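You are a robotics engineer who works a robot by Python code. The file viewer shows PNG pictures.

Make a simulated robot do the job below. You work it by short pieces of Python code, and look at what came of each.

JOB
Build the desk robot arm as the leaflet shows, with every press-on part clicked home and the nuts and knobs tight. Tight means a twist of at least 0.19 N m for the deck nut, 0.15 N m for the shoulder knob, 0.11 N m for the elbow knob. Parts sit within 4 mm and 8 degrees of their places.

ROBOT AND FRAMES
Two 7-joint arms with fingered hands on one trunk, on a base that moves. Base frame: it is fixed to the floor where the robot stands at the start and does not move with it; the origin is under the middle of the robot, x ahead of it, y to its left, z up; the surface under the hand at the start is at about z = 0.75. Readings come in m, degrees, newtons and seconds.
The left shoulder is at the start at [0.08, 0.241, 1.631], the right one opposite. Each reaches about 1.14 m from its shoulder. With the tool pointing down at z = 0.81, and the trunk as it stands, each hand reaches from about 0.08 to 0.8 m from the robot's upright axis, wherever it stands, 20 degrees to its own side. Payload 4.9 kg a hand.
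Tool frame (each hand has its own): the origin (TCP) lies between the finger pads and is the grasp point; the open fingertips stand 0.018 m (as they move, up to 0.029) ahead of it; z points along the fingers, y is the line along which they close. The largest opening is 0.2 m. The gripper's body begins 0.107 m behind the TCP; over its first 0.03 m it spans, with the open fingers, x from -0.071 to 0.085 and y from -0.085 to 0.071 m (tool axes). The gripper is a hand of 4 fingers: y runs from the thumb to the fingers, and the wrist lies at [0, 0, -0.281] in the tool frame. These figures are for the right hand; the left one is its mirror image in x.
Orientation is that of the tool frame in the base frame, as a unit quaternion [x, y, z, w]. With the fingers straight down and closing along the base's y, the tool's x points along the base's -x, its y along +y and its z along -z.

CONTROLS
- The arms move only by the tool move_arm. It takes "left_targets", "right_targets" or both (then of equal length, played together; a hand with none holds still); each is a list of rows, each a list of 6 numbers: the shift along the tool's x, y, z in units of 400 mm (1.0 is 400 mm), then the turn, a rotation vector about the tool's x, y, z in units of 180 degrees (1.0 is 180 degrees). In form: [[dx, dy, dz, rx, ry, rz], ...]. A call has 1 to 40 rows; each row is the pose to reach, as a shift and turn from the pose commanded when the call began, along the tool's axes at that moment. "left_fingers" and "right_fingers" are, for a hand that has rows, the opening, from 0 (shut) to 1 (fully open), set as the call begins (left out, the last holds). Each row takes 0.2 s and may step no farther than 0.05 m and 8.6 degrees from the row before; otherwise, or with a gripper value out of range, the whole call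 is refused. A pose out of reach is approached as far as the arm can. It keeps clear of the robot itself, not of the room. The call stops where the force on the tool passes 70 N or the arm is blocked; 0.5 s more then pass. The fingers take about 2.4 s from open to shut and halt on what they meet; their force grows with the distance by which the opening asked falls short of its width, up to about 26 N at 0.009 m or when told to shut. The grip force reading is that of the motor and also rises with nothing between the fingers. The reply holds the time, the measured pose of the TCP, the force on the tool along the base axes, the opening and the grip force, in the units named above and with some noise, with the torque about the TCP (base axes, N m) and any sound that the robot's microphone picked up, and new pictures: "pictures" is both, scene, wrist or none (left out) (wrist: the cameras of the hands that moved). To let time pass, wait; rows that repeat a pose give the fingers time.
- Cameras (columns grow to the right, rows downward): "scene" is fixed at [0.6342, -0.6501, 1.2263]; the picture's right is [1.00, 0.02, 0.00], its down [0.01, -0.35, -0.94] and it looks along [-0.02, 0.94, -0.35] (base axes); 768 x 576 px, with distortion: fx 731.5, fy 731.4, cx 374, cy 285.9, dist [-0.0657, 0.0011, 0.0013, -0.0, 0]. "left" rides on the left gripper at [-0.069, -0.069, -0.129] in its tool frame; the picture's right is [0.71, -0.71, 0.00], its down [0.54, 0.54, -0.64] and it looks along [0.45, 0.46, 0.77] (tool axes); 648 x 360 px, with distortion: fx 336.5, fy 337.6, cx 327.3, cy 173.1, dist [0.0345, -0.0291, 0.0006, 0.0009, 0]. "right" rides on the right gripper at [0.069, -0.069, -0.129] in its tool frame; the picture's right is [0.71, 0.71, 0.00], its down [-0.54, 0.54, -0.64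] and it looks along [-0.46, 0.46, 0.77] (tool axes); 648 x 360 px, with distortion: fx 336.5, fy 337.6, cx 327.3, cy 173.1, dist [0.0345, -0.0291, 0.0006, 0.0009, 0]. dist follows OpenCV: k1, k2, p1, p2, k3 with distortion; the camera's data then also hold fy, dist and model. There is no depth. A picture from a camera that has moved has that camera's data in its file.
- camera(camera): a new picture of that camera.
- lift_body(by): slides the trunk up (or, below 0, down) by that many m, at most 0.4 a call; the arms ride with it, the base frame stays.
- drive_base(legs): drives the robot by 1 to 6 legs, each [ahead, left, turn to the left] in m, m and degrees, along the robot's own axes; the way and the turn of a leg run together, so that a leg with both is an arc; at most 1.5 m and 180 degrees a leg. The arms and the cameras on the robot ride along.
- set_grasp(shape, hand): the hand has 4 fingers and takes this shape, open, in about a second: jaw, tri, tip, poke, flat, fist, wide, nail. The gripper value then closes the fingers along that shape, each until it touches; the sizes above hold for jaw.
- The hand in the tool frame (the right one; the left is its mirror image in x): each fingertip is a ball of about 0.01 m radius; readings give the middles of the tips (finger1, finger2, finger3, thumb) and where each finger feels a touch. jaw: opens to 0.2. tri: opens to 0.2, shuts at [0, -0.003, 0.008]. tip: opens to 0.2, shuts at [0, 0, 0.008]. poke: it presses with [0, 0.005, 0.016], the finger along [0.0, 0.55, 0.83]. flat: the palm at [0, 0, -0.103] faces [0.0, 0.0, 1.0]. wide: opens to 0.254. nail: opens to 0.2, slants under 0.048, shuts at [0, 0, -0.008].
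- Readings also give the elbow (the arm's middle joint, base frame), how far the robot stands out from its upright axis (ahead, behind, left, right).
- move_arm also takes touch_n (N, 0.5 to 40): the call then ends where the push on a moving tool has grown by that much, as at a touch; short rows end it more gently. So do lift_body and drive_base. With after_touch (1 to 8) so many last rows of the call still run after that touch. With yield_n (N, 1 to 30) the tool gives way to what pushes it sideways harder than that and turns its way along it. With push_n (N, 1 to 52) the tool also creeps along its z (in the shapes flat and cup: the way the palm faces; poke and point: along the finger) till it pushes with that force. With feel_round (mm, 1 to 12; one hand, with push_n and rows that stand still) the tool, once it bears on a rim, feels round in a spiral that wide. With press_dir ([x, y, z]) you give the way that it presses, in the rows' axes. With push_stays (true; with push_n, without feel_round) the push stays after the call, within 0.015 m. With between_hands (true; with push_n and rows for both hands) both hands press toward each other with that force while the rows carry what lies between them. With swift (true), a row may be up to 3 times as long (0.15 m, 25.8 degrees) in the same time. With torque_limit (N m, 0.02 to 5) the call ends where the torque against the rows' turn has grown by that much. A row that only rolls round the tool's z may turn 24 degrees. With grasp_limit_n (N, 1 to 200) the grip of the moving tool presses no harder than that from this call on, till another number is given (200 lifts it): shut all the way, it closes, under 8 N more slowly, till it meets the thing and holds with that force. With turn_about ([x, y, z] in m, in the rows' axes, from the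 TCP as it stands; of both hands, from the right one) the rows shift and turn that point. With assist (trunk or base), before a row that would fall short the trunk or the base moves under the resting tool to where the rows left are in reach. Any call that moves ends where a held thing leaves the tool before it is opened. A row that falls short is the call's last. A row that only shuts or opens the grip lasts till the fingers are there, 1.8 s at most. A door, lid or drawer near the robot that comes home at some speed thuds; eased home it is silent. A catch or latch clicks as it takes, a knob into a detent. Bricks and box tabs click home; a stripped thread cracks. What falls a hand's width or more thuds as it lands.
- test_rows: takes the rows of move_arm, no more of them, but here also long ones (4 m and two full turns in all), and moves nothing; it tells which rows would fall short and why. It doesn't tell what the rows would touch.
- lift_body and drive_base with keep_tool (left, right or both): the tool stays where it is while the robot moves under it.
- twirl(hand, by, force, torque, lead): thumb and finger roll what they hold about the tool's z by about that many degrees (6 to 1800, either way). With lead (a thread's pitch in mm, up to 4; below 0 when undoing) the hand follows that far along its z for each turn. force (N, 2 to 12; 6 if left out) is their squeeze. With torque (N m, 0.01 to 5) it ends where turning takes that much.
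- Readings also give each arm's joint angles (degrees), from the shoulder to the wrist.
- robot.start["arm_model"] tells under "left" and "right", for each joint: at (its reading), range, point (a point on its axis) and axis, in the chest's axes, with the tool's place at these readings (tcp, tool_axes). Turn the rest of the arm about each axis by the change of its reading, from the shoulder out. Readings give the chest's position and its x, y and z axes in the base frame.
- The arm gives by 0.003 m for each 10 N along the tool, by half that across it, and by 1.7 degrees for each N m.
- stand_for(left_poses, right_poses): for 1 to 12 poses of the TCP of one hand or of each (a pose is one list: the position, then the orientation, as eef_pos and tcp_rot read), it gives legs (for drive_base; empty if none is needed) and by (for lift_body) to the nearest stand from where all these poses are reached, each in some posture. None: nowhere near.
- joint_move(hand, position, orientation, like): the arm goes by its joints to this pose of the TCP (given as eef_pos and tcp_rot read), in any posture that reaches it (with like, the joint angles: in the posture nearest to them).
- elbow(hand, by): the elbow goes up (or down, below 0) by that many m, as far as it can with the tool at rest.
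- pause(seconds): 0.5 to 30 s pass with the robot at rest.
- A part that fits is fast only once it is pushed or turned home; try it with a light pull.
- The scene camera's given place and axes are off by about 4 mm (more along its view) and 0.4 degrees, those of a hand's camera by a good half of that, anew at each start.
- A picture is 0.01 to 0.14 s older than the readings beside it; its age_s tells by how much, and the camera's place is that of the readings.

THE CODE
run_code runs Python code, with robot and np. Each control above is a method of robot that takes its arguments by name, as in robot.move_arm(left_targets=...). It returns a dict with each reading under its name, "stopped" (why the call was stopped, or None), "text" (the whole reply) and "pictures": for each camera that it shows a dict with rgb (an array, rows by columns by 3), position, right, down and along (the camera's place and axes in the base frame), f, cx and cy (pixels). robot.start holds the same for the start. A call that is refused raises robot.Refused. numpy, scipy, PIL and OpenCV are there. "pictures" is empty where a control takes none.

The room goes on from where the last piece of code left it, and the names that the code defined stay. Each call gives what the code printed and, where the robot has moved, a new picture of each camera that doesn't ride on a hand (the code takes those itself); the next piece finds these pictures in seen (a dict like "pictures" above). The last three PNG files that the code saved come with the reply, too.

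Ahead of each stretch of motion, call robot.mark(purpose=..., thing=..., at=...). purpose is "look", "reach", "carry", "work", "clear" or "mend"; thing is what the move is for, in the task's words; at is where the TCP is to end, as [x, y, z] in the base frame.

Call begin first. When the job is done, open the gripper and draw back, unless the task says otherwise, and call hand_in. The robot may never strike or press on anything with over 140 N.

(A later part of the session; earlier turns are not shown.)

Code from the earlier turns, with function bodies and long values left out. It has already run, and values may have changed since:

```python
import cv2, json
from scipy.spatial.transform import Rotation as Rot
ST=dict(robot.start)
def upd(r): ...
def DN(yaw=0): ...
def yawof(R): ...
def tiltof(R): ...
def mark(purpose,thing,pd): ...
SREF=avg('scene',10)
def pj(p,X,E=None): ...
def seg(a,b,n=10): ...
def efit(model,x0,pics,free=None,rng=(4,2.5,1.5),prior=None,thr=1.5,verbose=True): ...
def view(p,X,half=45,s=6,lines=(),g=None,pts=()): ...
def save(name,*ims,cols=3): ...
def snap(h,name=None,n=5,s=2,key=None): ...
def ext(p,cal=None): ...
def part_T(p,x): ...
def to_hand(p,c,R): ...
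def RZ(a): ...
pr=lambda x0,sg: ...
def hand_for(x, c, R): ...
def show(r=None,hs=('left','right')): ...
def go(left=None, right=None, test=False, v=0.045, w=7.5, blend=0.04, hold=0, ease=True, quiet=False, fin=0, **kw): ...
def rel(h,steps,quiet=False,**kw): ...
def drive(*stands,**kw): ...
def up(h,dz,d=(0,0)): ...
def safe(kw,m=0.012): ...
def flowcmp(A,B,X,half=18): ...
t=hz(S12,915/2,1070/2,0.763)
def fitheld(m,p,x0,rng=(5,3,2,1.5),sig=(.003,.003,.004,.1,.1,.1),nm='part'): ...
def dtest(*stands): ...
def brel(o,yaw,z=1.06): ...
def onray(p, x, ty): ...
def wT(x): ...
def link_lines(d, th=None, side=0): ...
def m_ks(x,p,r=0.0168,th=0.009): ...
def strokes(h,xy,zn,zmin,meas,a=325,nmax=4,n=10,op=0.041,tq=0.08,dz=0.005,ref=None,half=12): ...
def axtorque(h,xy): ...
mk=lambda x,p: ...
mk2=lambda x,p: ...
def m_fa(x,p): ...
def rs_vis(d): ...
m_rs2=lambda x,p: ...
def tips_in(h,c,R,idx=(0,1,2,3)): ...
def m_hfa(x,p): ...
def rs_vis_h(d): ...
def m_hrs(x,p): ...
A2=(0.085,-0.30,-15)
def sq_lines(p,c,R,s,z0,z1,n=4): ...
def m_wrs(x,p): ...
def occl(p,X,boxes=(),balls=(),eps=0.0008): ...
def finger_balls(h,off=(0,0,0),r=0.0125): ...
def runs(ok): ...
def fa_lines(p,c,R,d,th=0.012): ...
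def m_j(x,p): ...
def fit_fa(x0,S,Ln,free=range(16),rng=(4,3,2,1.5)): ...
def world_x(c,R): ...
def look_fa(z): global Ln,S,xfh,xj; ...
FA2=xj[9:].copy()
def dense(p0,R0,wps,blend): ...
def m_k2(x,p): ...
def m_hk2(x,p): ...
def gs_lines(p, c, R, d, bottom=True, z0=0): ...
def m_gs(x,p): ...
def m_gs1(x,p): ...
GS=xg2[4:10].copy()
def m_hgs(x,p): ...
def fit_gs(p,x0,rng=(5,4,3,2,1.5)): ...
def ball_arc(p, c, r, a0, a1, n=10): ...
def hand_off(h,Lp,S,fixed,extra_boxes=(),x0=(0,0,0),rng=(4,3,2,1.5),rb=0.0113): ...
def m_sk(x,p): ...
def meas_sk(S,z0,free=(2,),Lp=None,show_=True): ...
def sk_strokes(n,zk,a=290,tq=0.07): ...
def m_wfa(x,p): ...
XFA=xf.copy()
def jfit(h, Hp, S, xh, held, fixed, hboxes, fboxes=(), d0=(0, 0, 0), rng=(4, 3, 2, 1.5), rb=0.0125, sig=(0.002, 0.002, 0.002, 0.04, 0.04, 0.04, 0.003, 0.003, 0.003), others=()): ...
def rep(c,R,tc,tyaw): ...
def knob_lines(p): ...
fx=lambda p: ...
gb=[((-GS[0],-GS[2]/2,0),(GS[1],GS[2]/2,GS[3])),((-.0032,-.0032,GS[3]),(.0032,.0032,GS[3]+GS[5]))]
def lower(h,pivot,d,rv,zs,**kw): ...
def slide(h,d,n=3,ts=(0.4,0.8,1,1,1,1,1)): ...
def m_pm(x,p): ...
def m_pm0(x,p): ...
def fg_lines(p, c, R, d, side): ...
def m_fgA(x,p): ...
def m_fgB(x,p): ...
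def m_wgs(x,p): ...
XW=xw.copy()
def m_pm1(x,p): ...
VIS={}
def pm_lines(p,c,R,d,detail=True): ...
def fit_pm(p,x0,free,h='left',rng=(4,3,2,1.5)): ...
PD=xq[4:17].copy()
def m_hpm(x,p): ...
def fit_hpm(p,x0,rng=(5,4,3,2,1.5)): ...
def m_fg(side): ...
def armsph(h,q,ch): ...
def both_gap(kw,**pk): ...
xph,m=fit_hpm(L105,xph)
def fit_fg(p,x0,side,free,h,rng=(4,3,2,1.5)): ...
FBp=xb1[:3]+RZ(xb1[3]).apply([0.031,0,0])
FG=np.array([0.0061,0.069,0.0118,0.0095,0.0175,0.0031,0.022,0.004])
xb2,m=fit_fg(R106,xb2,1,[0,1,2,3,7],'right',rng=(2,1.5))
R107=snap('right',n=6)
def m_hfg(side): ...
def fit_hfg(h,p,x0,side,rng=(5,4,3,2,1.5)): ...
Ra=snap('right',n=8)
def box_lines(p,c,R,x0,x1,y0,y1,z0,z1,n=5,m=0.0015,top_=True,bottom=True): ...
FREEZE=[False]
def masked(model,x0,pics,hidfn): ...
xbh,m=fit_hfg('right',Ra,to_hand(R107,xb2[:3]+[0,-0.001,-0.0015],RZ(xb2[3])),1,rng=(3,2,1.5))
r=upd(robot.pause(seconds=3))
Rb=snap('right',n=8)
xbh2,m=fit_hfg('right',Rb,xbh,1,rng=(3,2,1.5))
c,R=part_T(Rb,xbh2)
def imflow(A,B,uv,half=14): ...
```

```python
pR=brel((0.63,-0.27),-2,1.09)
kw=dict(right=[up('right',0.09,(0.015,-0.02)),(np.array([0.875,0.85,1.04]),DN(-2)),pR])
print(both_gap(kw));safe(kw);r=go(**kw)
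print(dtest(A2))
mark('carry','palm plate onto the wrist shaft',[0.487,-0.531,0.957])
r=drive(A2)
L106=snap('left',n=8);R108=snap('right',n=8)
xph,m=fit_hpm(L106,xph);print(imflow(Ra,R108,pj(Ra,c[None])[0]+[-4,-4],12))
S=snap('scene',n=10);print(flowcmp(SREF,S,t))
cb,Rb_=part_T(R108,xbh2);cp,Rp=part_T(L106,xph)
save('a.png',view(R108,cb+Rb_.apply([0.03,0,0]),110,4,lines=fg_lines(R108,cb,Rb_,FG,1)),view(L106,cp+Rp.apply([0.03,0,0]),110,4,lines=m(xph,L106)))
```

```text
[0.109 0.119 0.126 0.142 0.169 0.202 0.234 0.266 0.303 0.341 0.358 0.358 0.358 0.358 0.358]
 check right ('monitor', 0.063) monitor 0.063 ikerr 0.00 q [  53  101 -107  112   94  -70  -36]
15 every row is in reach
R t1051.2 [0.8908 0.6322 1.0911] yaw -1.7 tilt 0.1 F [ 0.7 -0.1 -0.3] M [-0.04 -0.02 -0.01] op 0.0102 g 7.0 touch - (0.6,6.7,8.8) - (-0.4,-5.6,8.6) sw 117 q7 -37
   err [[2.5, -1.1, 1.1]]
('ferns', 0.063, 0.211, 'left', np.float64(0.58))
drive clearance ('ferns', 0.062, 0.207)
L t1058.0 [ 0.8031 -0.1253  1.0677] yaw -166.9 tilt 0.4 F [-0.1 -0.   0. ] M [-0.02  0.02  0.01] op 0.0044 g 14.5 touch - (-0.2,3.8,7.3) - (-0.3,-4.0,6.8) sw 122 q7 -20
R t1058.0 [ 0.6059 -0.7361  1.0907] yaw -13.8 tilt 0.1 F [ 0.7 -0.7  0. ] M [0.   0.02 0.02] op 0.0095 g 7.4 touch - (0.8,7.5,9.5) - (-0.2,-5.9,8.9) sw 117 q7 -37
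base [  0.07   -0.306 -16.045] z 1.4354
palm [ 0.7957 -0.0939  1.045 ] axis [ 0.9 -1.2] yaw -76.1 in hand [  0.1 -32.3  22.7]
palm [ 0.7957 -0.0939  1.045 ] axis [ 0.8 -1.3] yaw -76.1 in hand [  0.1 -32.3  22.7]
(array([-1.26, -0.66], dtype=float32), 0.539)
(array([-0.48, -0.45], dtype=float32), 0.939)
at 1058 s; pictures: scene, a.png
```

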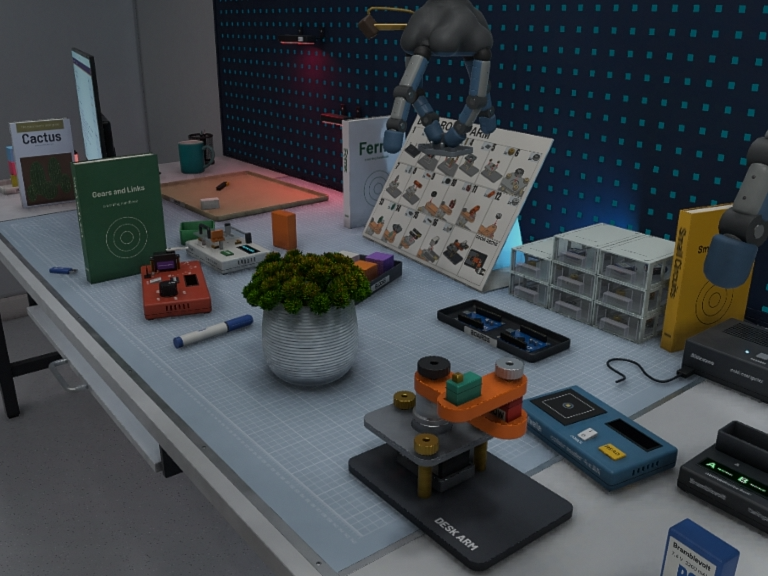

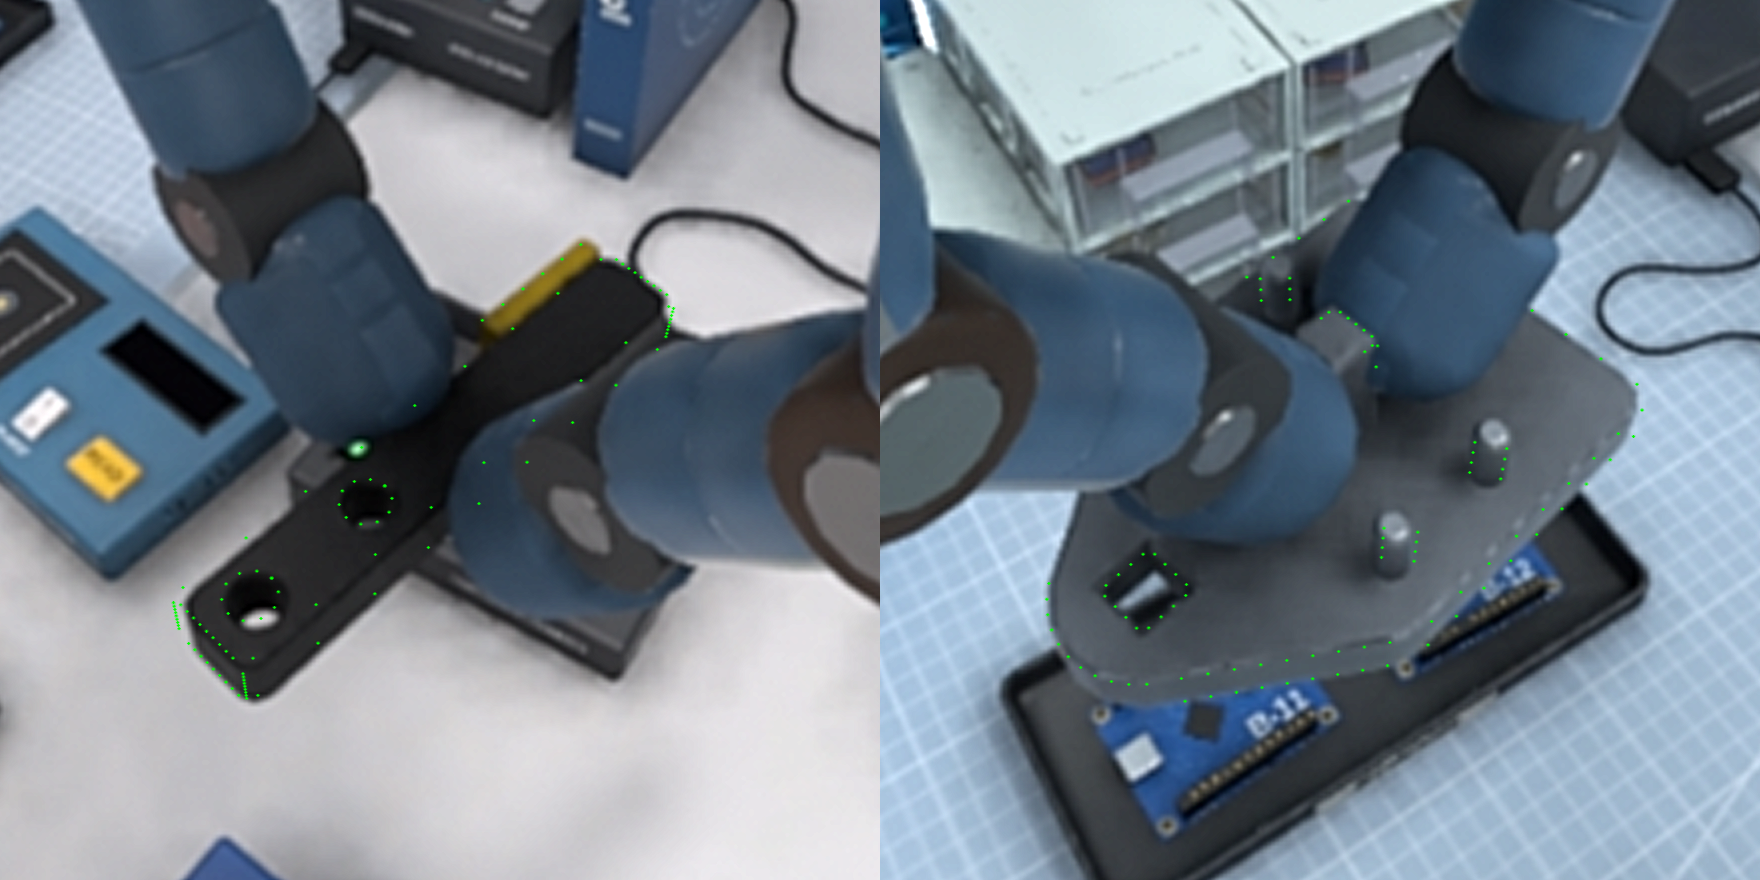

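```python
WS=np.array([XW[0],XW[1],XW[2]+GS[3]]);PYAW=XFA[5]+90
pl,Rl=hand_for(xph,WS+[0,0,0.0215],RZ(PYAW));print(pl,yawof(Rl),tiltof(Rl))
Rl=DN(yawof(Rl));pl=WS+[0,0,0.0215]-Rl.apply(xph[:3])
kw=dict(left=[(np.array([0.53,-0.47,1.05]),Rl),(pl,Rl)])
print(both_gap(kw));safe(kw);r=go(**kw,v=0.04,fin=1)
S=snap('scene',n=10);L107=snap('left','l.png',n=8)
xph,m=fit_hpm(L107,xph);c,R=part_T(L107,xph)
cu,Ru=wT(XFA)
fx=lambda p:fa_lines(p,cu,Ru,FA2)+knob_lines(p)+gs_lines(p,np.array(XW[:3]),RZ(XW[3]),GS,bottom=False,z0=0.0105)
save('a.png',view(S,WS+[0,-0.015,0.01],63,7,lines=pm_lines(S,c,R,PD)),view(L107,WS+[0.005,-0.01,0.005],110,4,lines=m(xph,L107)+fx(L107)))
```

```text
[ 0.4868 -0.5302  0.9731] -179.66581067284054 1.291830192198588
[0.358 0.358 0.358 0.358 0.339 0.302 0.267 0.233 0.201 0.174 0.152 0.14  0.115 0.099 0.091]
 check left ('plant', 0.119) monitor 0.541 ikerr 0.00 q [   2  102 -125  113   87  -53   35]
15 every row is in reach
L t1062.6 [ 0.4897 -0.5334  0.9705] yaw -179.4 tilt 0.4 F [ 0.5 -0.2  0. ] M [0.02 0.01 0.  ] op 0.0048 g 13.6 touch - (-0.5,3.9,8.7) - (-0.5,-4.2,7.5) sw 114 q7 34
   err [[2.9, -2.7, -1.8]]
palm [ 0.4896 -0.501   0.9482] axis [ 1.7 -1.5] yaw -88.6 in hand [  0.4 -32.4  22.4]
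palm [ 0.4896 -0.501   0.9481] axis [ 1.5 -1.5] yaw -88.6 in hand [  0.4 -32.4  22.4]
at 1063 s; pictures: scene, l.png, a.png
```

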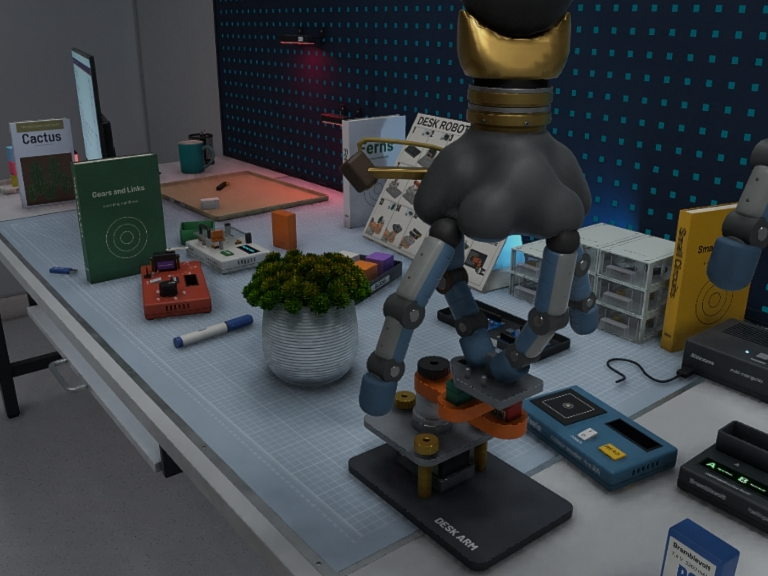

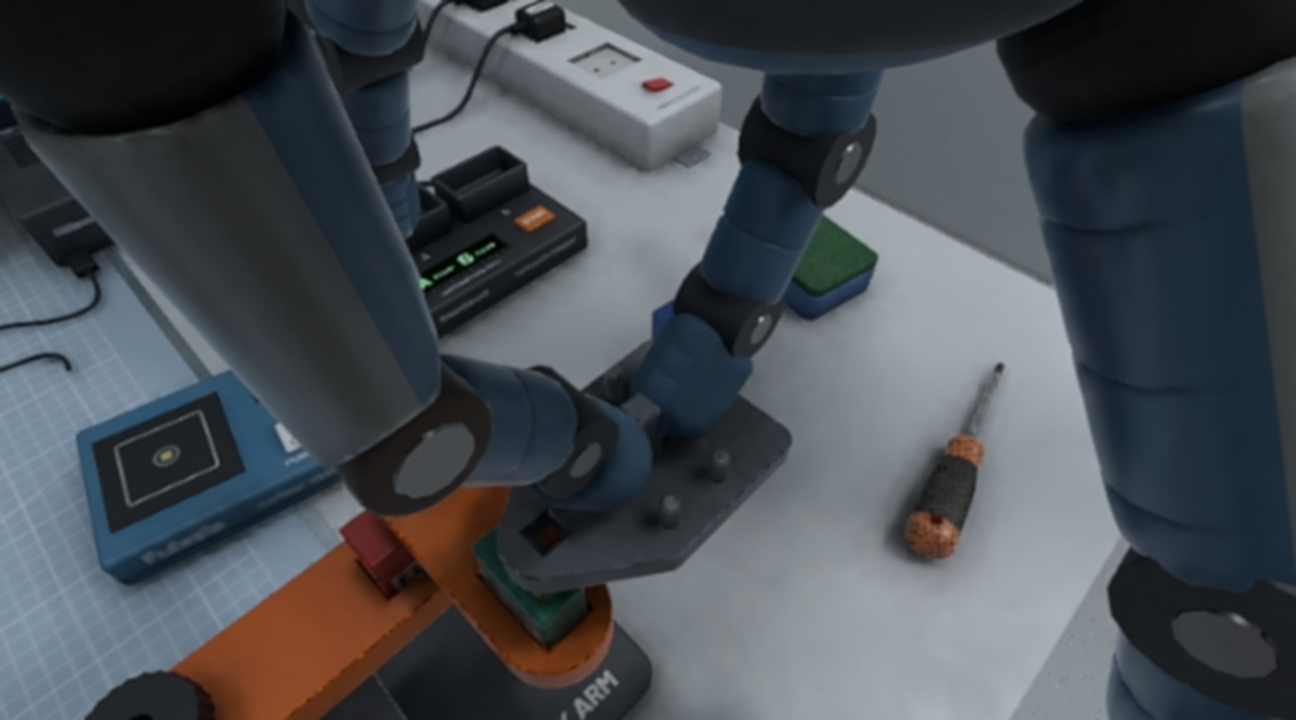

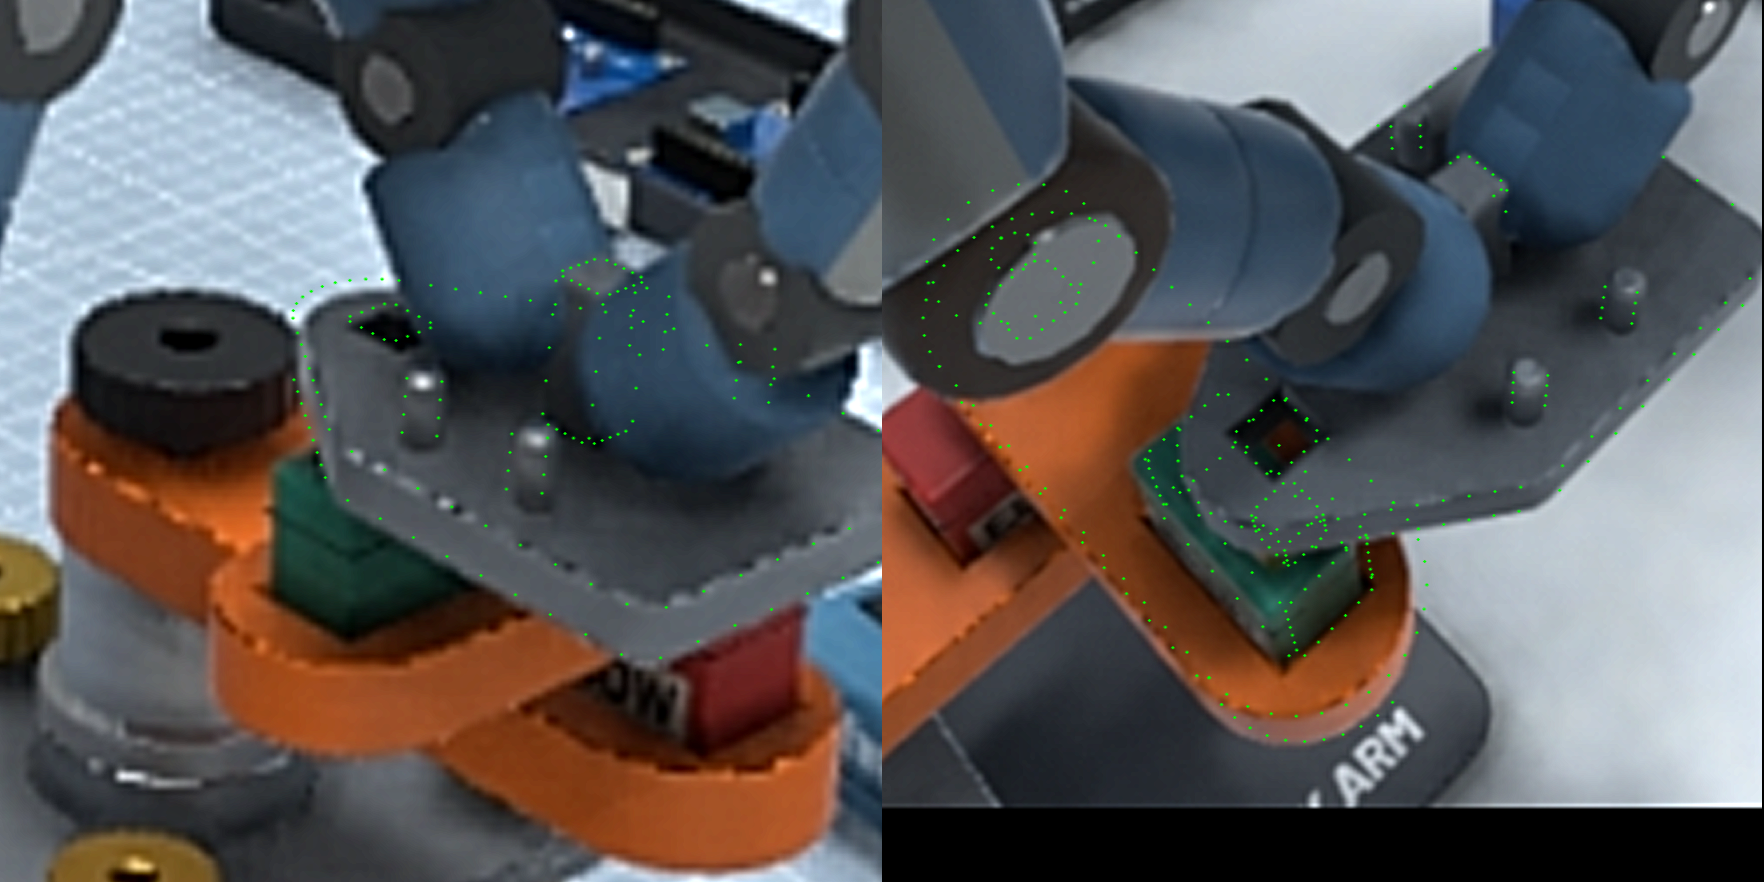

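```python
def jfit(h,Hp,S,xh,held,fixed,hboxes,fboxes=(),d0=(0,0,0),rng=(4,3,2,1.5),rb=0.0125,sig=(.002,.002,.002,.04,.04,.04,.003,.003,.003),dims=(),dsig=0.0005):
    pics=[Hp,S];nd=len(dims)
    def mod(x,p):
        c,R=part_T(Hp,x);a=(x[9:],) if nd else ()
        if p is Hp: return held(p,c,R,*a)+[l-x[6:9] for l in fixed(p)]
        return held(p,c+x[6:9],R,*a)
    x0=np.r_[xh[:6],d0,dims];xp0=x0.copy()
    for it in range(2):
        c,R=part_T(Hp,x0);d=x0[6:9];fb=finger_balls(h,d,r=rb);bx=[(c+d,R,lo,hi) for lo,hi in hboxes]
        def hid(p,i,l):
            l=l+(d if p is Hp else 0)
            return occl(p,l,list(fboxes)+bx,fb,eps=0.0025)
        m=masked(mod,x0,pics,hid);x0=efit(m,x0,pics,free=None if it else range(9),rng=rng if it==0 else (2,1.5),prior=pr(xp0,list(sig)+[dsig]*nd),verbose=it==1)
    c,R=part_T(Hp,x0);return x0,c+x0[6:9],R,m
def fx(p):
    cw,Rw=np.array(XW[:3]),RZ(XW[3]);L=[cu+Ru.apply(l) for l in link_lines(FA2)[:4]]+fa_lines(p,cu,Ru,FA2)[12:]
    return L+[cw+Rw.apply(l) for l in box_lines(p,cw,Rw,-GS[0],GS[1],-GS[2]/2,GS[2]/2,0.0105,GS[3],n=6,m=0.001,bottom=False)]
pbx=[((-0.0115,-0.008,-0.006),(0.02,0.008,0)),((-0.006,-0.0125,-0.006),(0.02,0.0125,0)),((0.003,-0.018,-0.006),(0.02,0.018,0)),((0.011,-0.023,-0.006),(0.02,0.023,0)),((0.018,-0.0265,-0.006),(0.066,0.0265,0)),((PD[6]-.0033,-.0033,0),(PD[6]+.0033,.0033,PD[8]))]
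gbx=[(np.array(XW[:3]),RZ(XW[3]),*gb[0])]
xq,c,R,m=jfit('left',L107,S,xph,pm_lines,fx,pbx,gbx,d0=(-0.0013,-0.0013,0),dims=PD);rep(c,R,WS,PYAW)
save('a.png',view(S,WS+[0,-0.025,0.01],63,7,lines=m(xq,S)+fx(S)),view(L107,WS+[0.005,-0.015,0.005],110,4,lines=m(xq,L107)))
```

```text
fit [ 0.0014 -0.0319  0.0244  2.211   2.2062  0.0119 -0.0017 -0.0018  0.0018  0.0118  0.0183  0.027   0.0663  0.0078  0.0083  0.0328  0.0089  0.0182  0.0241
  0.041   0.0194  0.01  ] n 236/264 med 0.27 px
  off mm [ 2.2 -4.7 19.9] axis [1.4 0.3] dyaw -0.4
at 1063 s; pictures: a.png
```

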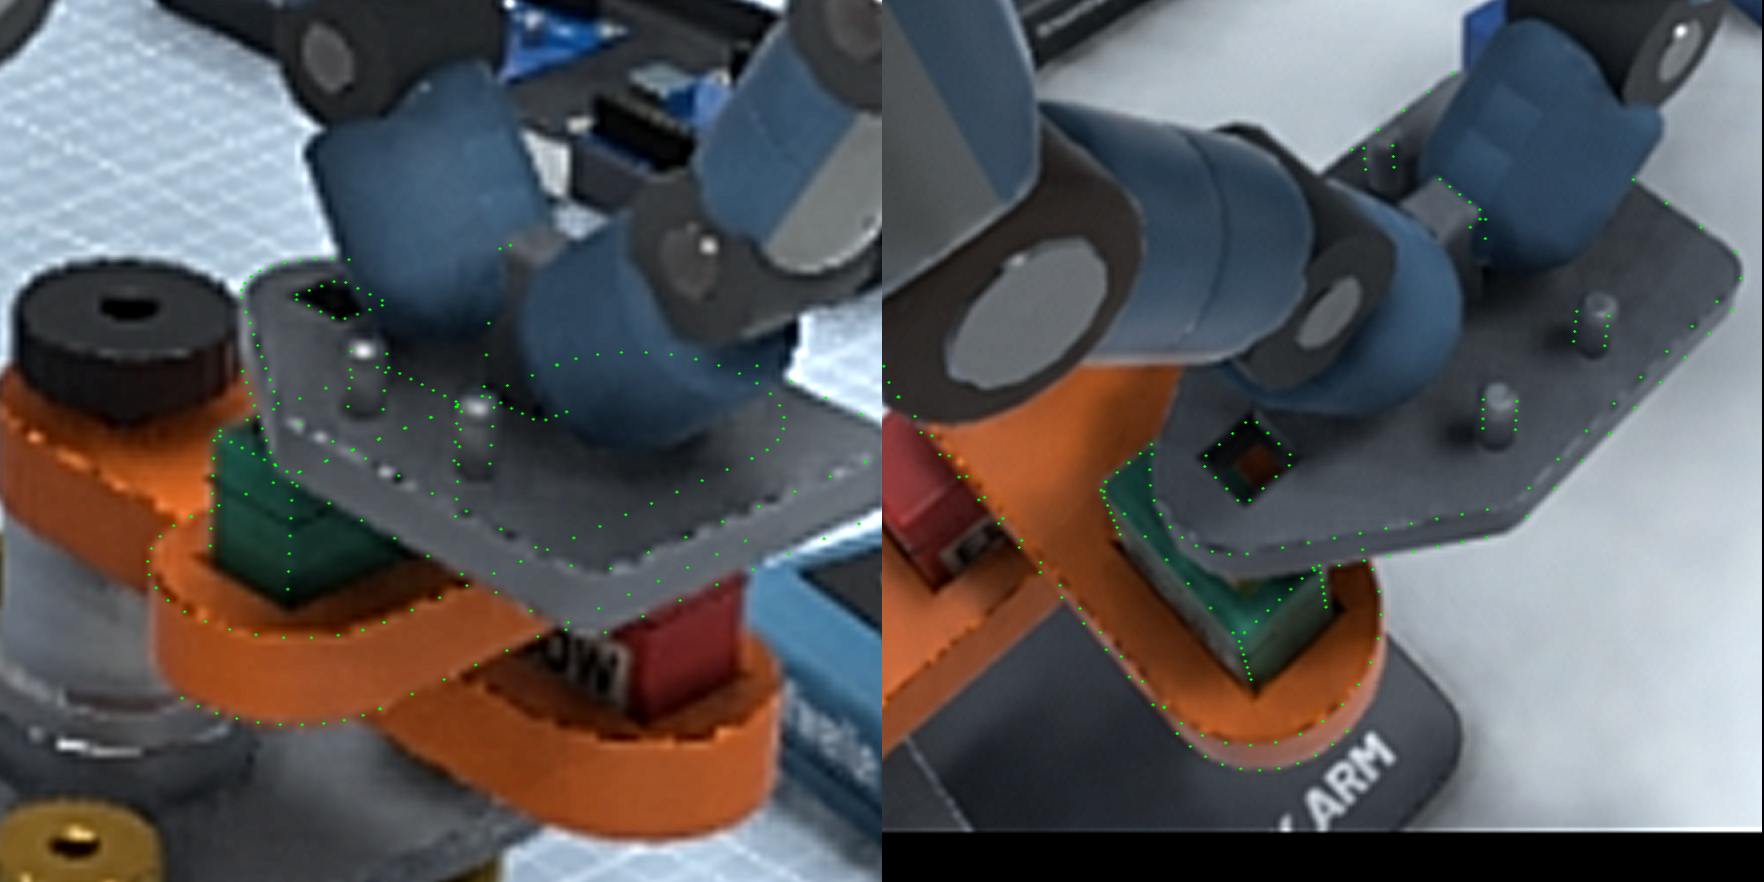

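```python
PD=xq[9:].copy();xph=xq[:6].copy();dL=xq[6:9].copy()
r=lower('left',c,(-0.002,0.0043),[0.2,-1.2,0.4],[0.001,0.002,0.0028,0.0028],touch_n=3)
def look_pm():
    global S,Lp,xq,c,R,m,dL
    S=snap('scene',n=10);Lp=snap('left',n=8)
    xq,c,R,m=jfit('left',Lp,S,xph,lambda p,c,R:pm_lines(p,c,R,PD),fx,pbx,gbx,d0=dL,sig=(.001,.001,.001,.03,.03,.03,.003,.003,.003));rep(c,R,WS,PYAW);dL=xq[6:9].copy()
    save('a.png',view(S,WS+[0,-0.025,0.005],63,7,lines=m(xq,S)),view(Lp,WS+[0.005,-0.015,0.005],110,4,lines=m(xq,Lp)))
look_pm();print(ST['right_opening'])
```

```text
L t1063.6 [ 0.4884 -0.5282  0.9674] yaw -178.9 tilt 1.1 F [-0.1  0.6 -0.9] M [ 0.   -0.01 -0.02] op 0.0048 g 14.1 touch - (0.1,3.4,8.0) - (-0.3,-3.8,6.9) sw 115 q7 37
fit [ 0.0014 -0.032   0.0242  2.2063  2.2094  0.0078 -0.0013 -0.0017  0.0014] n 224/252 med 0.24 px
  off mm [ 1.5  0.8 16.9] axis [0.  0.1] dyaw -0.1
0.0099
at 1064 s; pictures: scene, a.png
```

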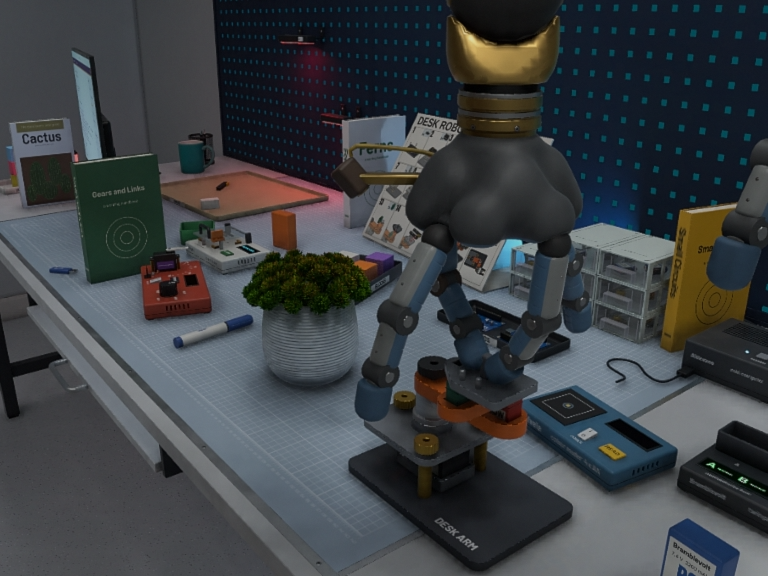

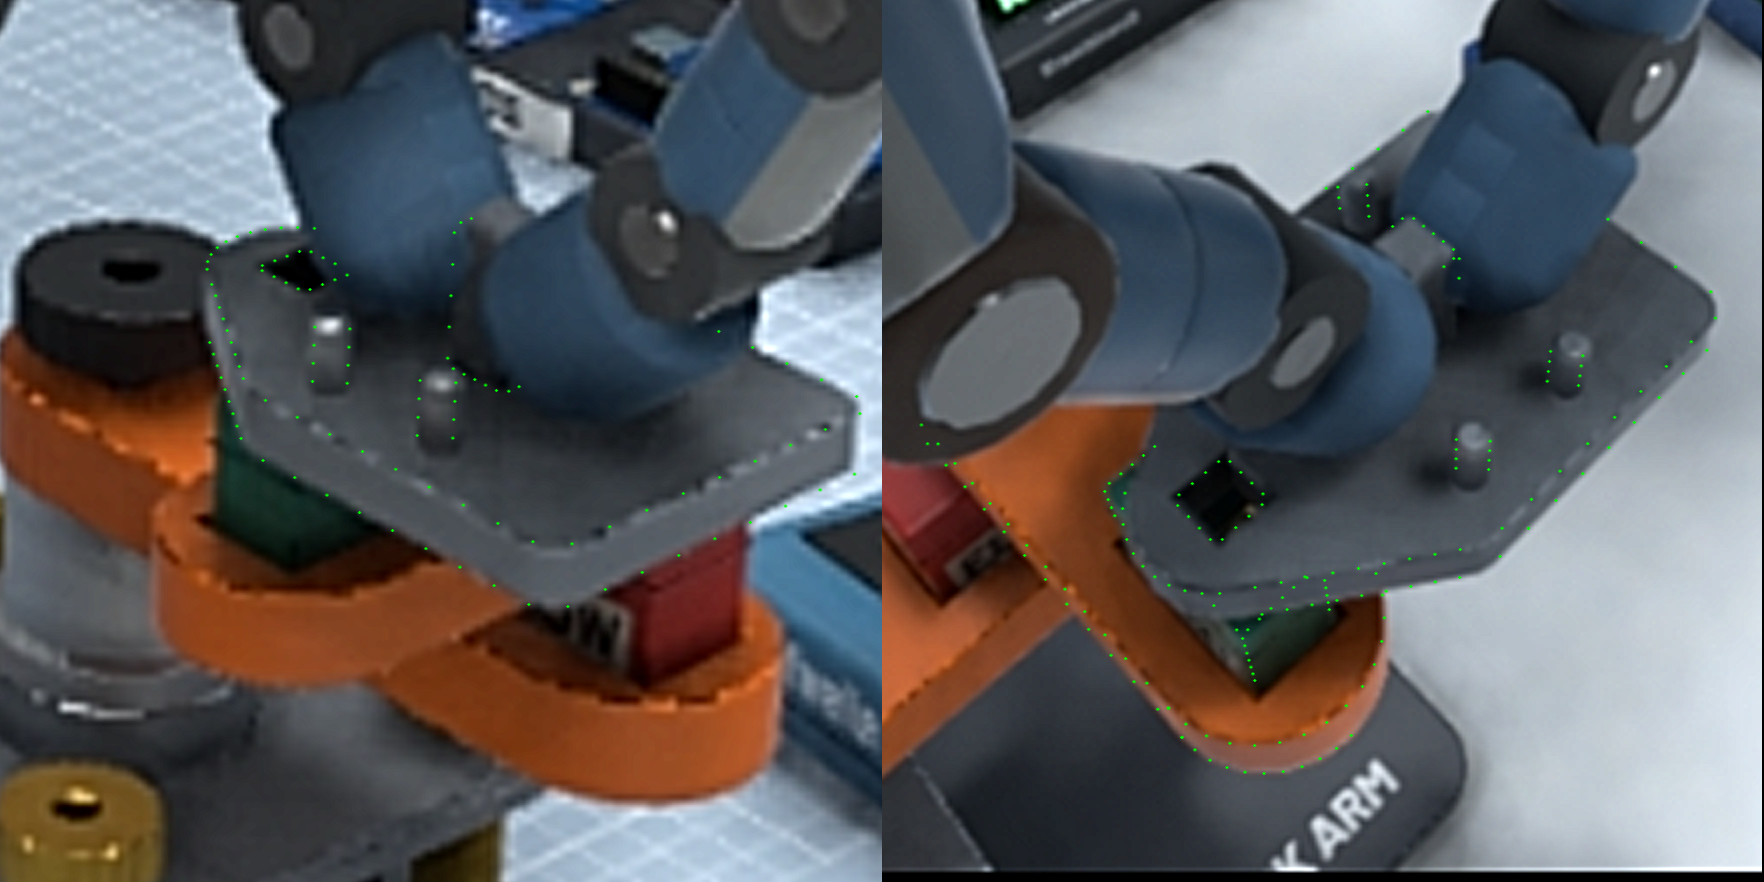

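```python
r=lower('left',c,(-0.0013,-0.0006),[0,0,0],[0.0005,0.0015,0.003,0.0045,0.006,0.0075,0.009,0.0105],touch_n=2)
look_pm();print(ST['right_opening'])
```

```text
STOPPED: stopped in row 6 (left hand): the force on the tool changed by as much as was asked; the commanded pose now lies on the row's line, as far along as the tool got
L t1065.4 [ 0.4861 -0.529   0.9632] yaw -178.9 tilt 1.0 F [ 0.1 -2.4  1.3] M [ 0.   -0.03  0.01] op 0.0047 g 13.8 touch - (-0.1,4.6,7.7) - (-0.1,-3.6,7.1) sw 115 q7 37
fit [ 0.0014 -0.0319  0.0235  2.2155  2.22    0.0281 -0.0005 -0.0009  0.0014] n 211/240 med 0.28 px
  off mm [ 0.1  0.6 13.3] axis [ 0.  -0.9] dyaw -0.2
0.0092
at 1065 s; pictures: scene, a.png
```

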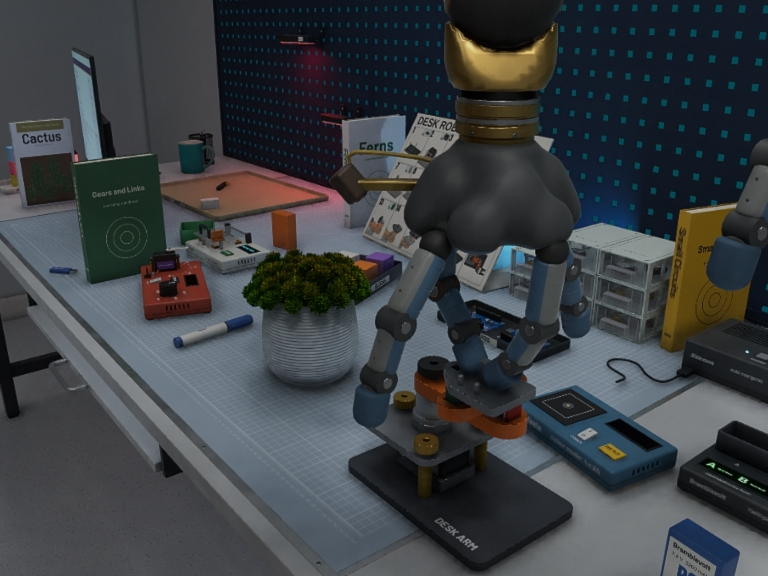

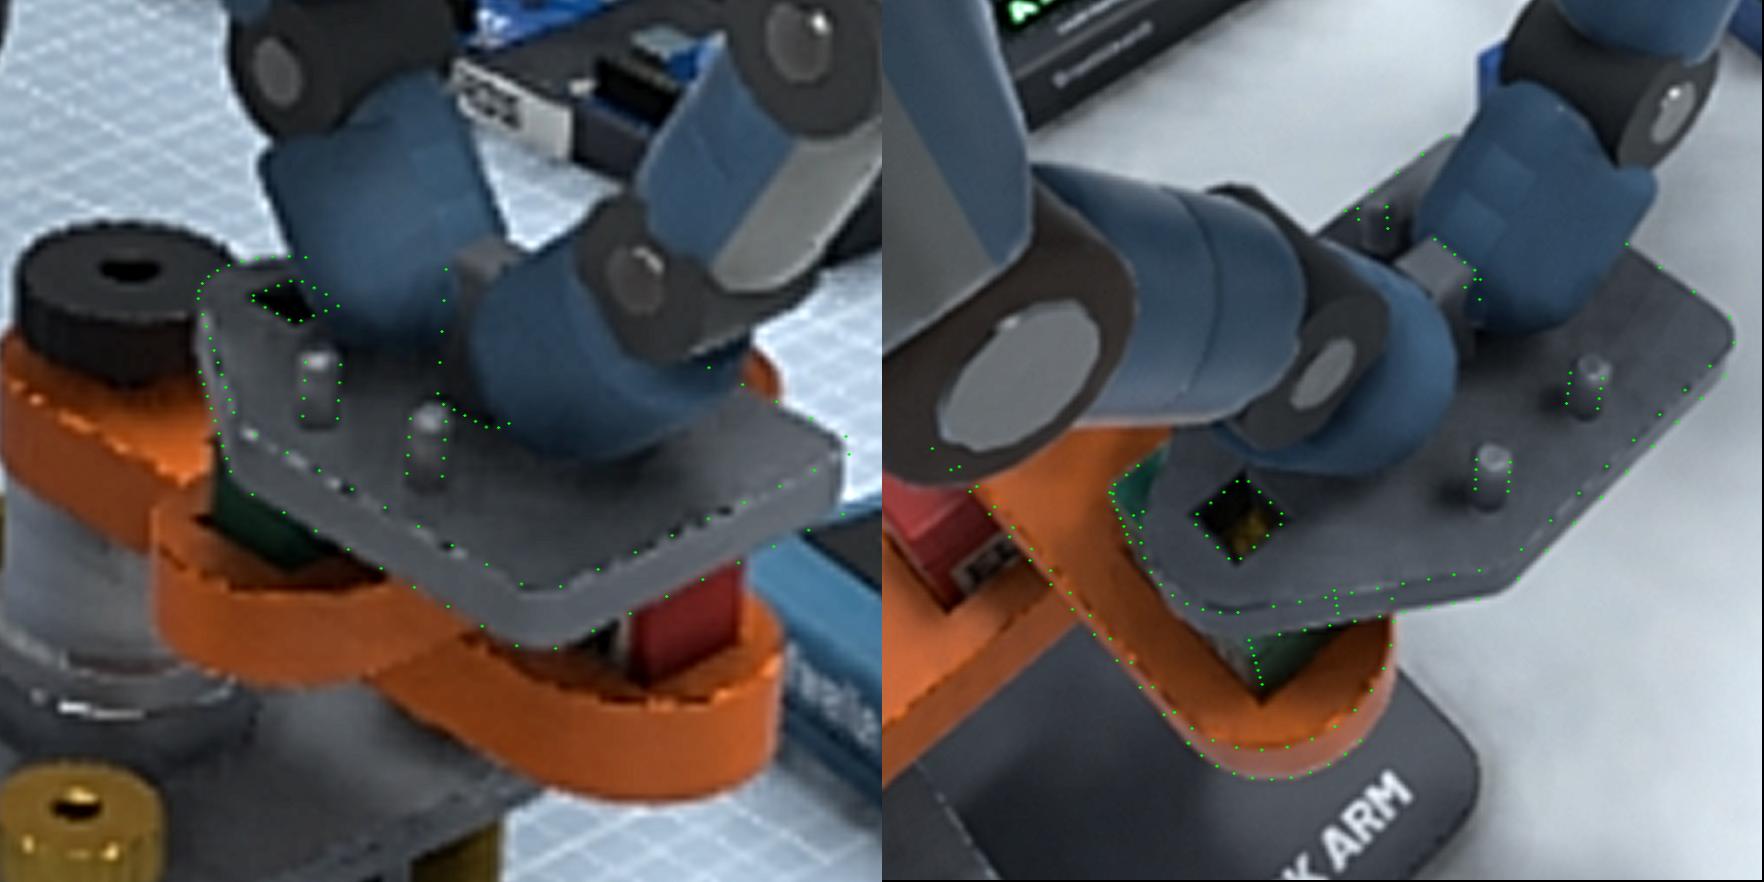

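```python
mark('work','press the palm plate home',[0.487,-0.530,0.957])
r=lower('left',c,(0,-0.0008),[0,0,0],[0,0.0012,0.0025,0.004,0.0055,0.007],touch_n=3)
look_pm();print(ST['right_opening'])
```

```text
STOPPED: stopped in row 6 (left hand): the force on the tool changed by as much as was asked; the commanded pose now lies on the row's line, as far along as the tool got
L t1067.3 [ 0.4868 -0.5284  0.9579] yaw -178.9 tilt 1.1 F [ 0.1 -2.   0.9] M [-0.05 -0.02  0.  ] op 0.0057 g 14.1 touch - (-0.4,6.0,6.0) - (0.2,-2.1,7.1) sw 115 q7 37
fit [ 0.0013 -0.032   0.0191  2.2881  2.2843  0.159  -0.0016 -0.0027  0.0031] n 196/221 med 0.33 px
  off mm [-0.4 -0.5 14.1] axis [-0.7 -8.3] dyaw 0.2
0.0084
at 1067 s; pictures: scene, a.png
```

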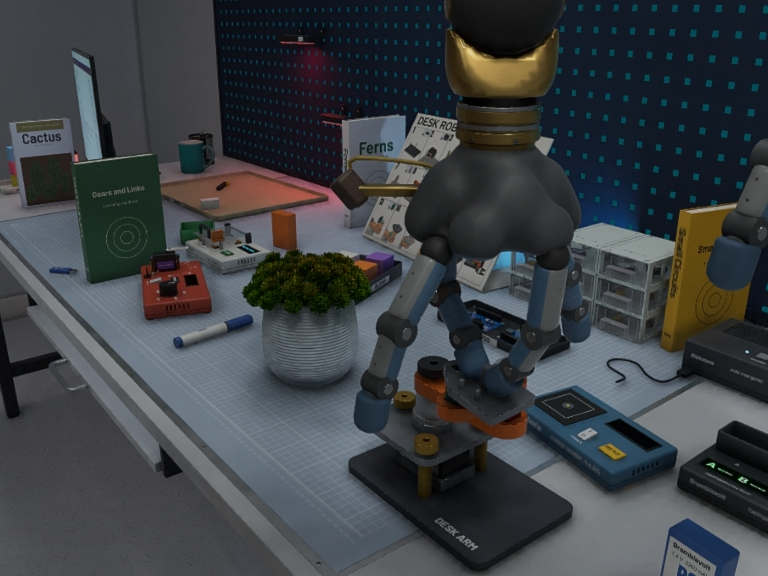

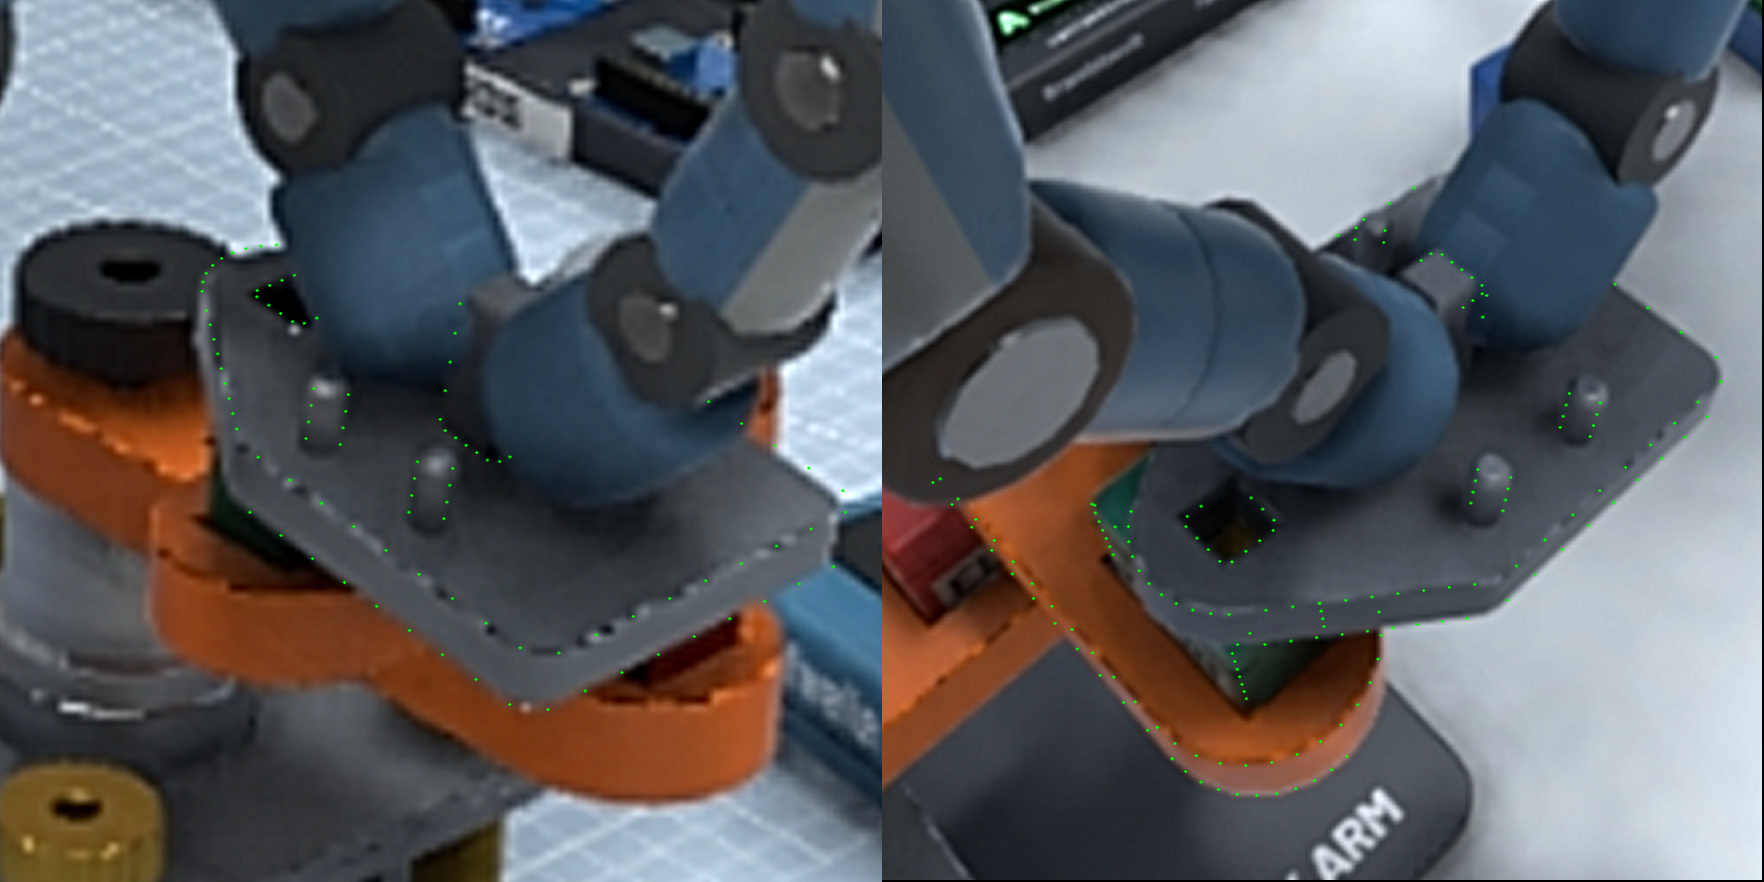

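```python
show(None)
R109=snap('right',n=8);cb,Rb_=part_T(R109,xbh2);cb0,Rb0=part_T(R108,xbh2)
save('a.png',view(R108,cb0+Rb0.apply([0.03,0,0]),110,4,lines=fg_lines(R108,cb0,Rb0,FG,1)),view(R109,cb+Rb_.apply([0.03,0,0]),110,4,lines=fg_lines(R109,cb,Rb_,FG,1)))
print(ST['right_fingertips'],ST['left_fingertips'])
```

```text
L t1067.3 [ 0.4868 -0.5284  0.9579] yaw -178.9 tilt 1.1 F [ 0.1 -2.   0.9] M [-0.05 -0.02  0.  ] op 0.0057 g 14.1  sw 115 q7 37
R t1067.3 [ 0.6073 -0.7393  1.09  ] yaw -13.8 tilt 0.2 F [ 0.2 -0.  -1.4] M [-0.02  0.02  0.02] op 0.0084 g 7.5  sw 117 q7 -37
[[0.1153, -0.0006, 0.0058], [-0.0013, 0.0148, 0.0086], [-0.1157, 0.0007, 0.0061], [-0.0004, -0.0126, 0.0067]] [[-0.1157, 0.001, 0.0063], [0.0005, 0.0122, 0.0078], [0.116, -0.0002, 0.0071], [-0.0002, -0.0098, 0.0068]]
at 1067 s; pictures: a.png
```

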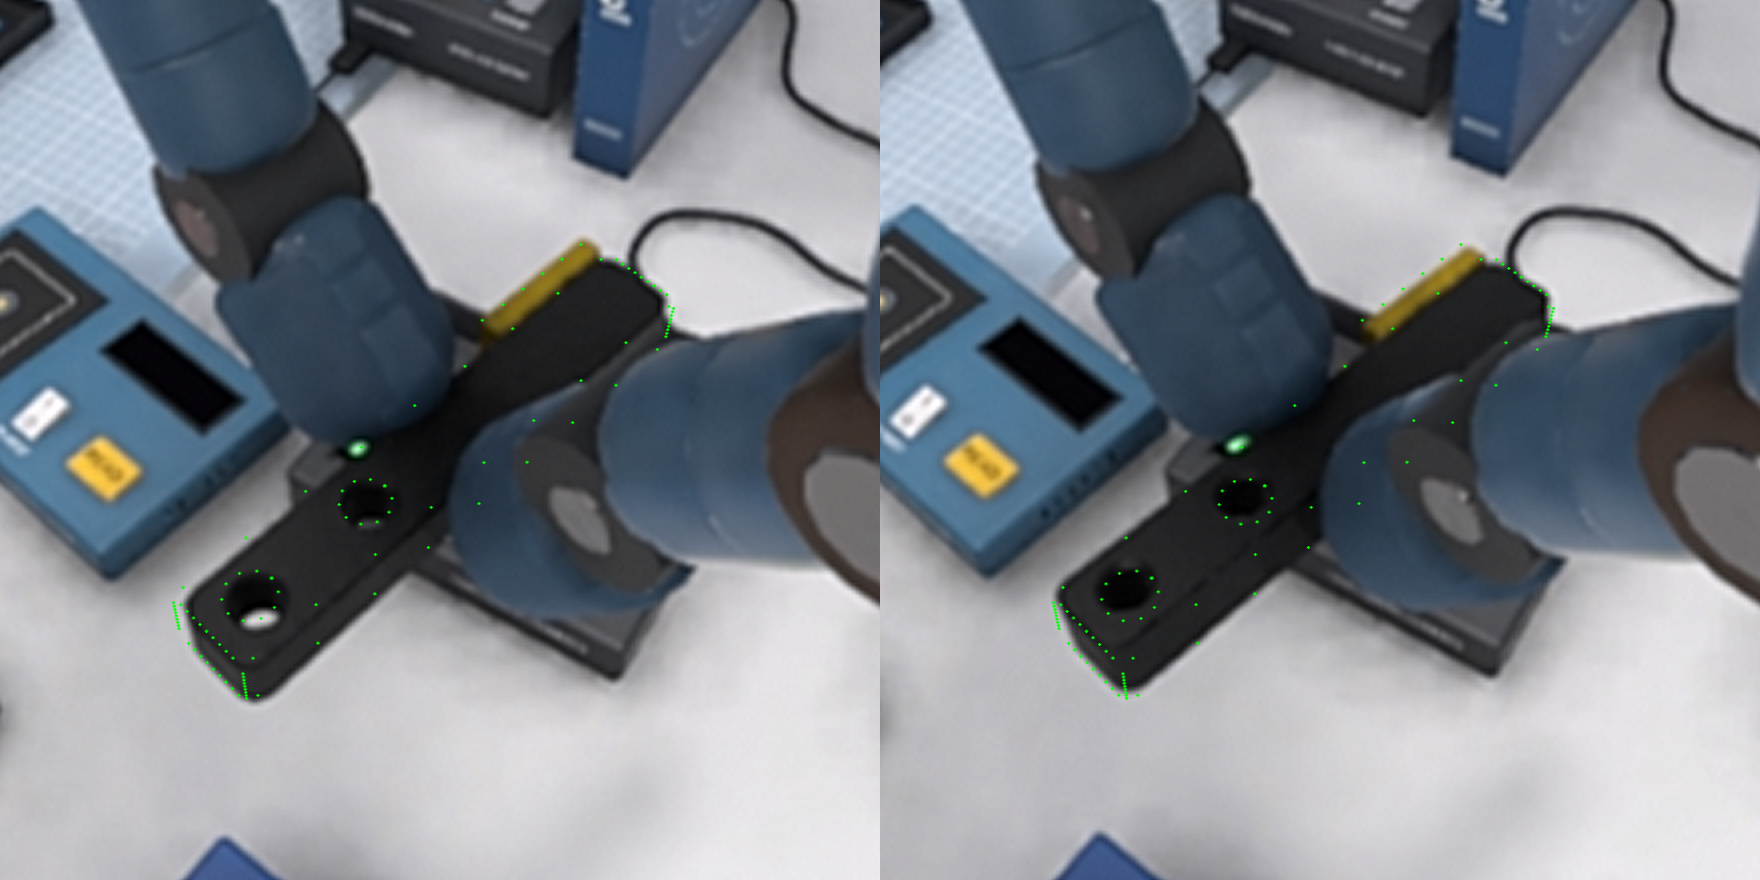

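```python
def m_hfg2(side): return lambda x,p:fg_lines(p,*part_T(p,x),x[6:14],side)
def fit_hfg2(h,p,x0,side,rng=(3,2,1.5),dims=False,ysig=0.0004):
    fb=finger_balls(h,r=0.0125);m=masked(m_hfg2(side),x0,[p],lambda p,i,l:occl(p,l,(),fb))
    x=efit(m,x0,[p],free=None if dims else range(6),rng=rng,prior=pr(x0,[.002,ysig,.002,.3,.3,.3]+[.001]*8),verbose=False,thr=1.0);c,R=part_T(p,x);pt,Rt=p['tcp']
    print('in hand',(x[:3]*1e3).round(1),'ypr',(RZ(-yawof(Rt))*R).as_euler('ZYX',degrees=True).round(1),(x[6:]*1e3).round(1));return x,m
x0=np.r_[onray(Ra,xbh,0.0008),FG];x0[3:6]=to_hand(R107,xb2[:3],RZ(xb2[3]))[3:];x0[6:]=FG*1.025
xa,ma=fit_hfg2('right',Ra,x0,1,dims=True)
xb8,m8=fit_hfg2('right',R108,xa,1,ysig=0.001)
x9=xa.copy();x9[3:6]=(Rot.from_rotvec(xa[3:6])*Rot.from_euler('x',-15,degrees=True)).as_rotvec()
x9,m9=fit_hfg2('right',R109,x9,1,ysig=0.001)
ims=[]
for p,x,m_ in((Ra,xa,ma),(R108,xb8,m8),(R109,x9,m9)):
    cb,Rb_=part_T(p,xa);ims.append(view(p,cb+Rb_.apply([0.025,0,0]),80,4,lines=m_(x,p),g=4))
for p,x,m_ in((Ra,xa,ma),(R108,xb8,m8),(R109,x9,m9)):
    cb,Rb_=part_T(p,xa);ims.append(view(p,cb+Rb_.apply([0.012,0,0]),45,7,g=4))
save('a.png',*ims)
```

```text
in hand [31.2  0.8  9.2] ypr [-0.4 -1.  -1.7] [ 6.7 68.7 10.3 10.3 18.   3.1 22.5  5.4]
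in hand [30.9  1.8 11.6] ypr [ 0.1 -2.6 -8.8] [ 6.7 68.7 10.3 10.3 18.   3.1 22.5  5.4]
in hand [30.3  3.8 13. ] ypr [ -1.9  -2.9 -10.3] [ 6.7 68.7 10.3 10.3 18.   3.1 22.5  5.4]
at 1067 s; pictures: a.png
```

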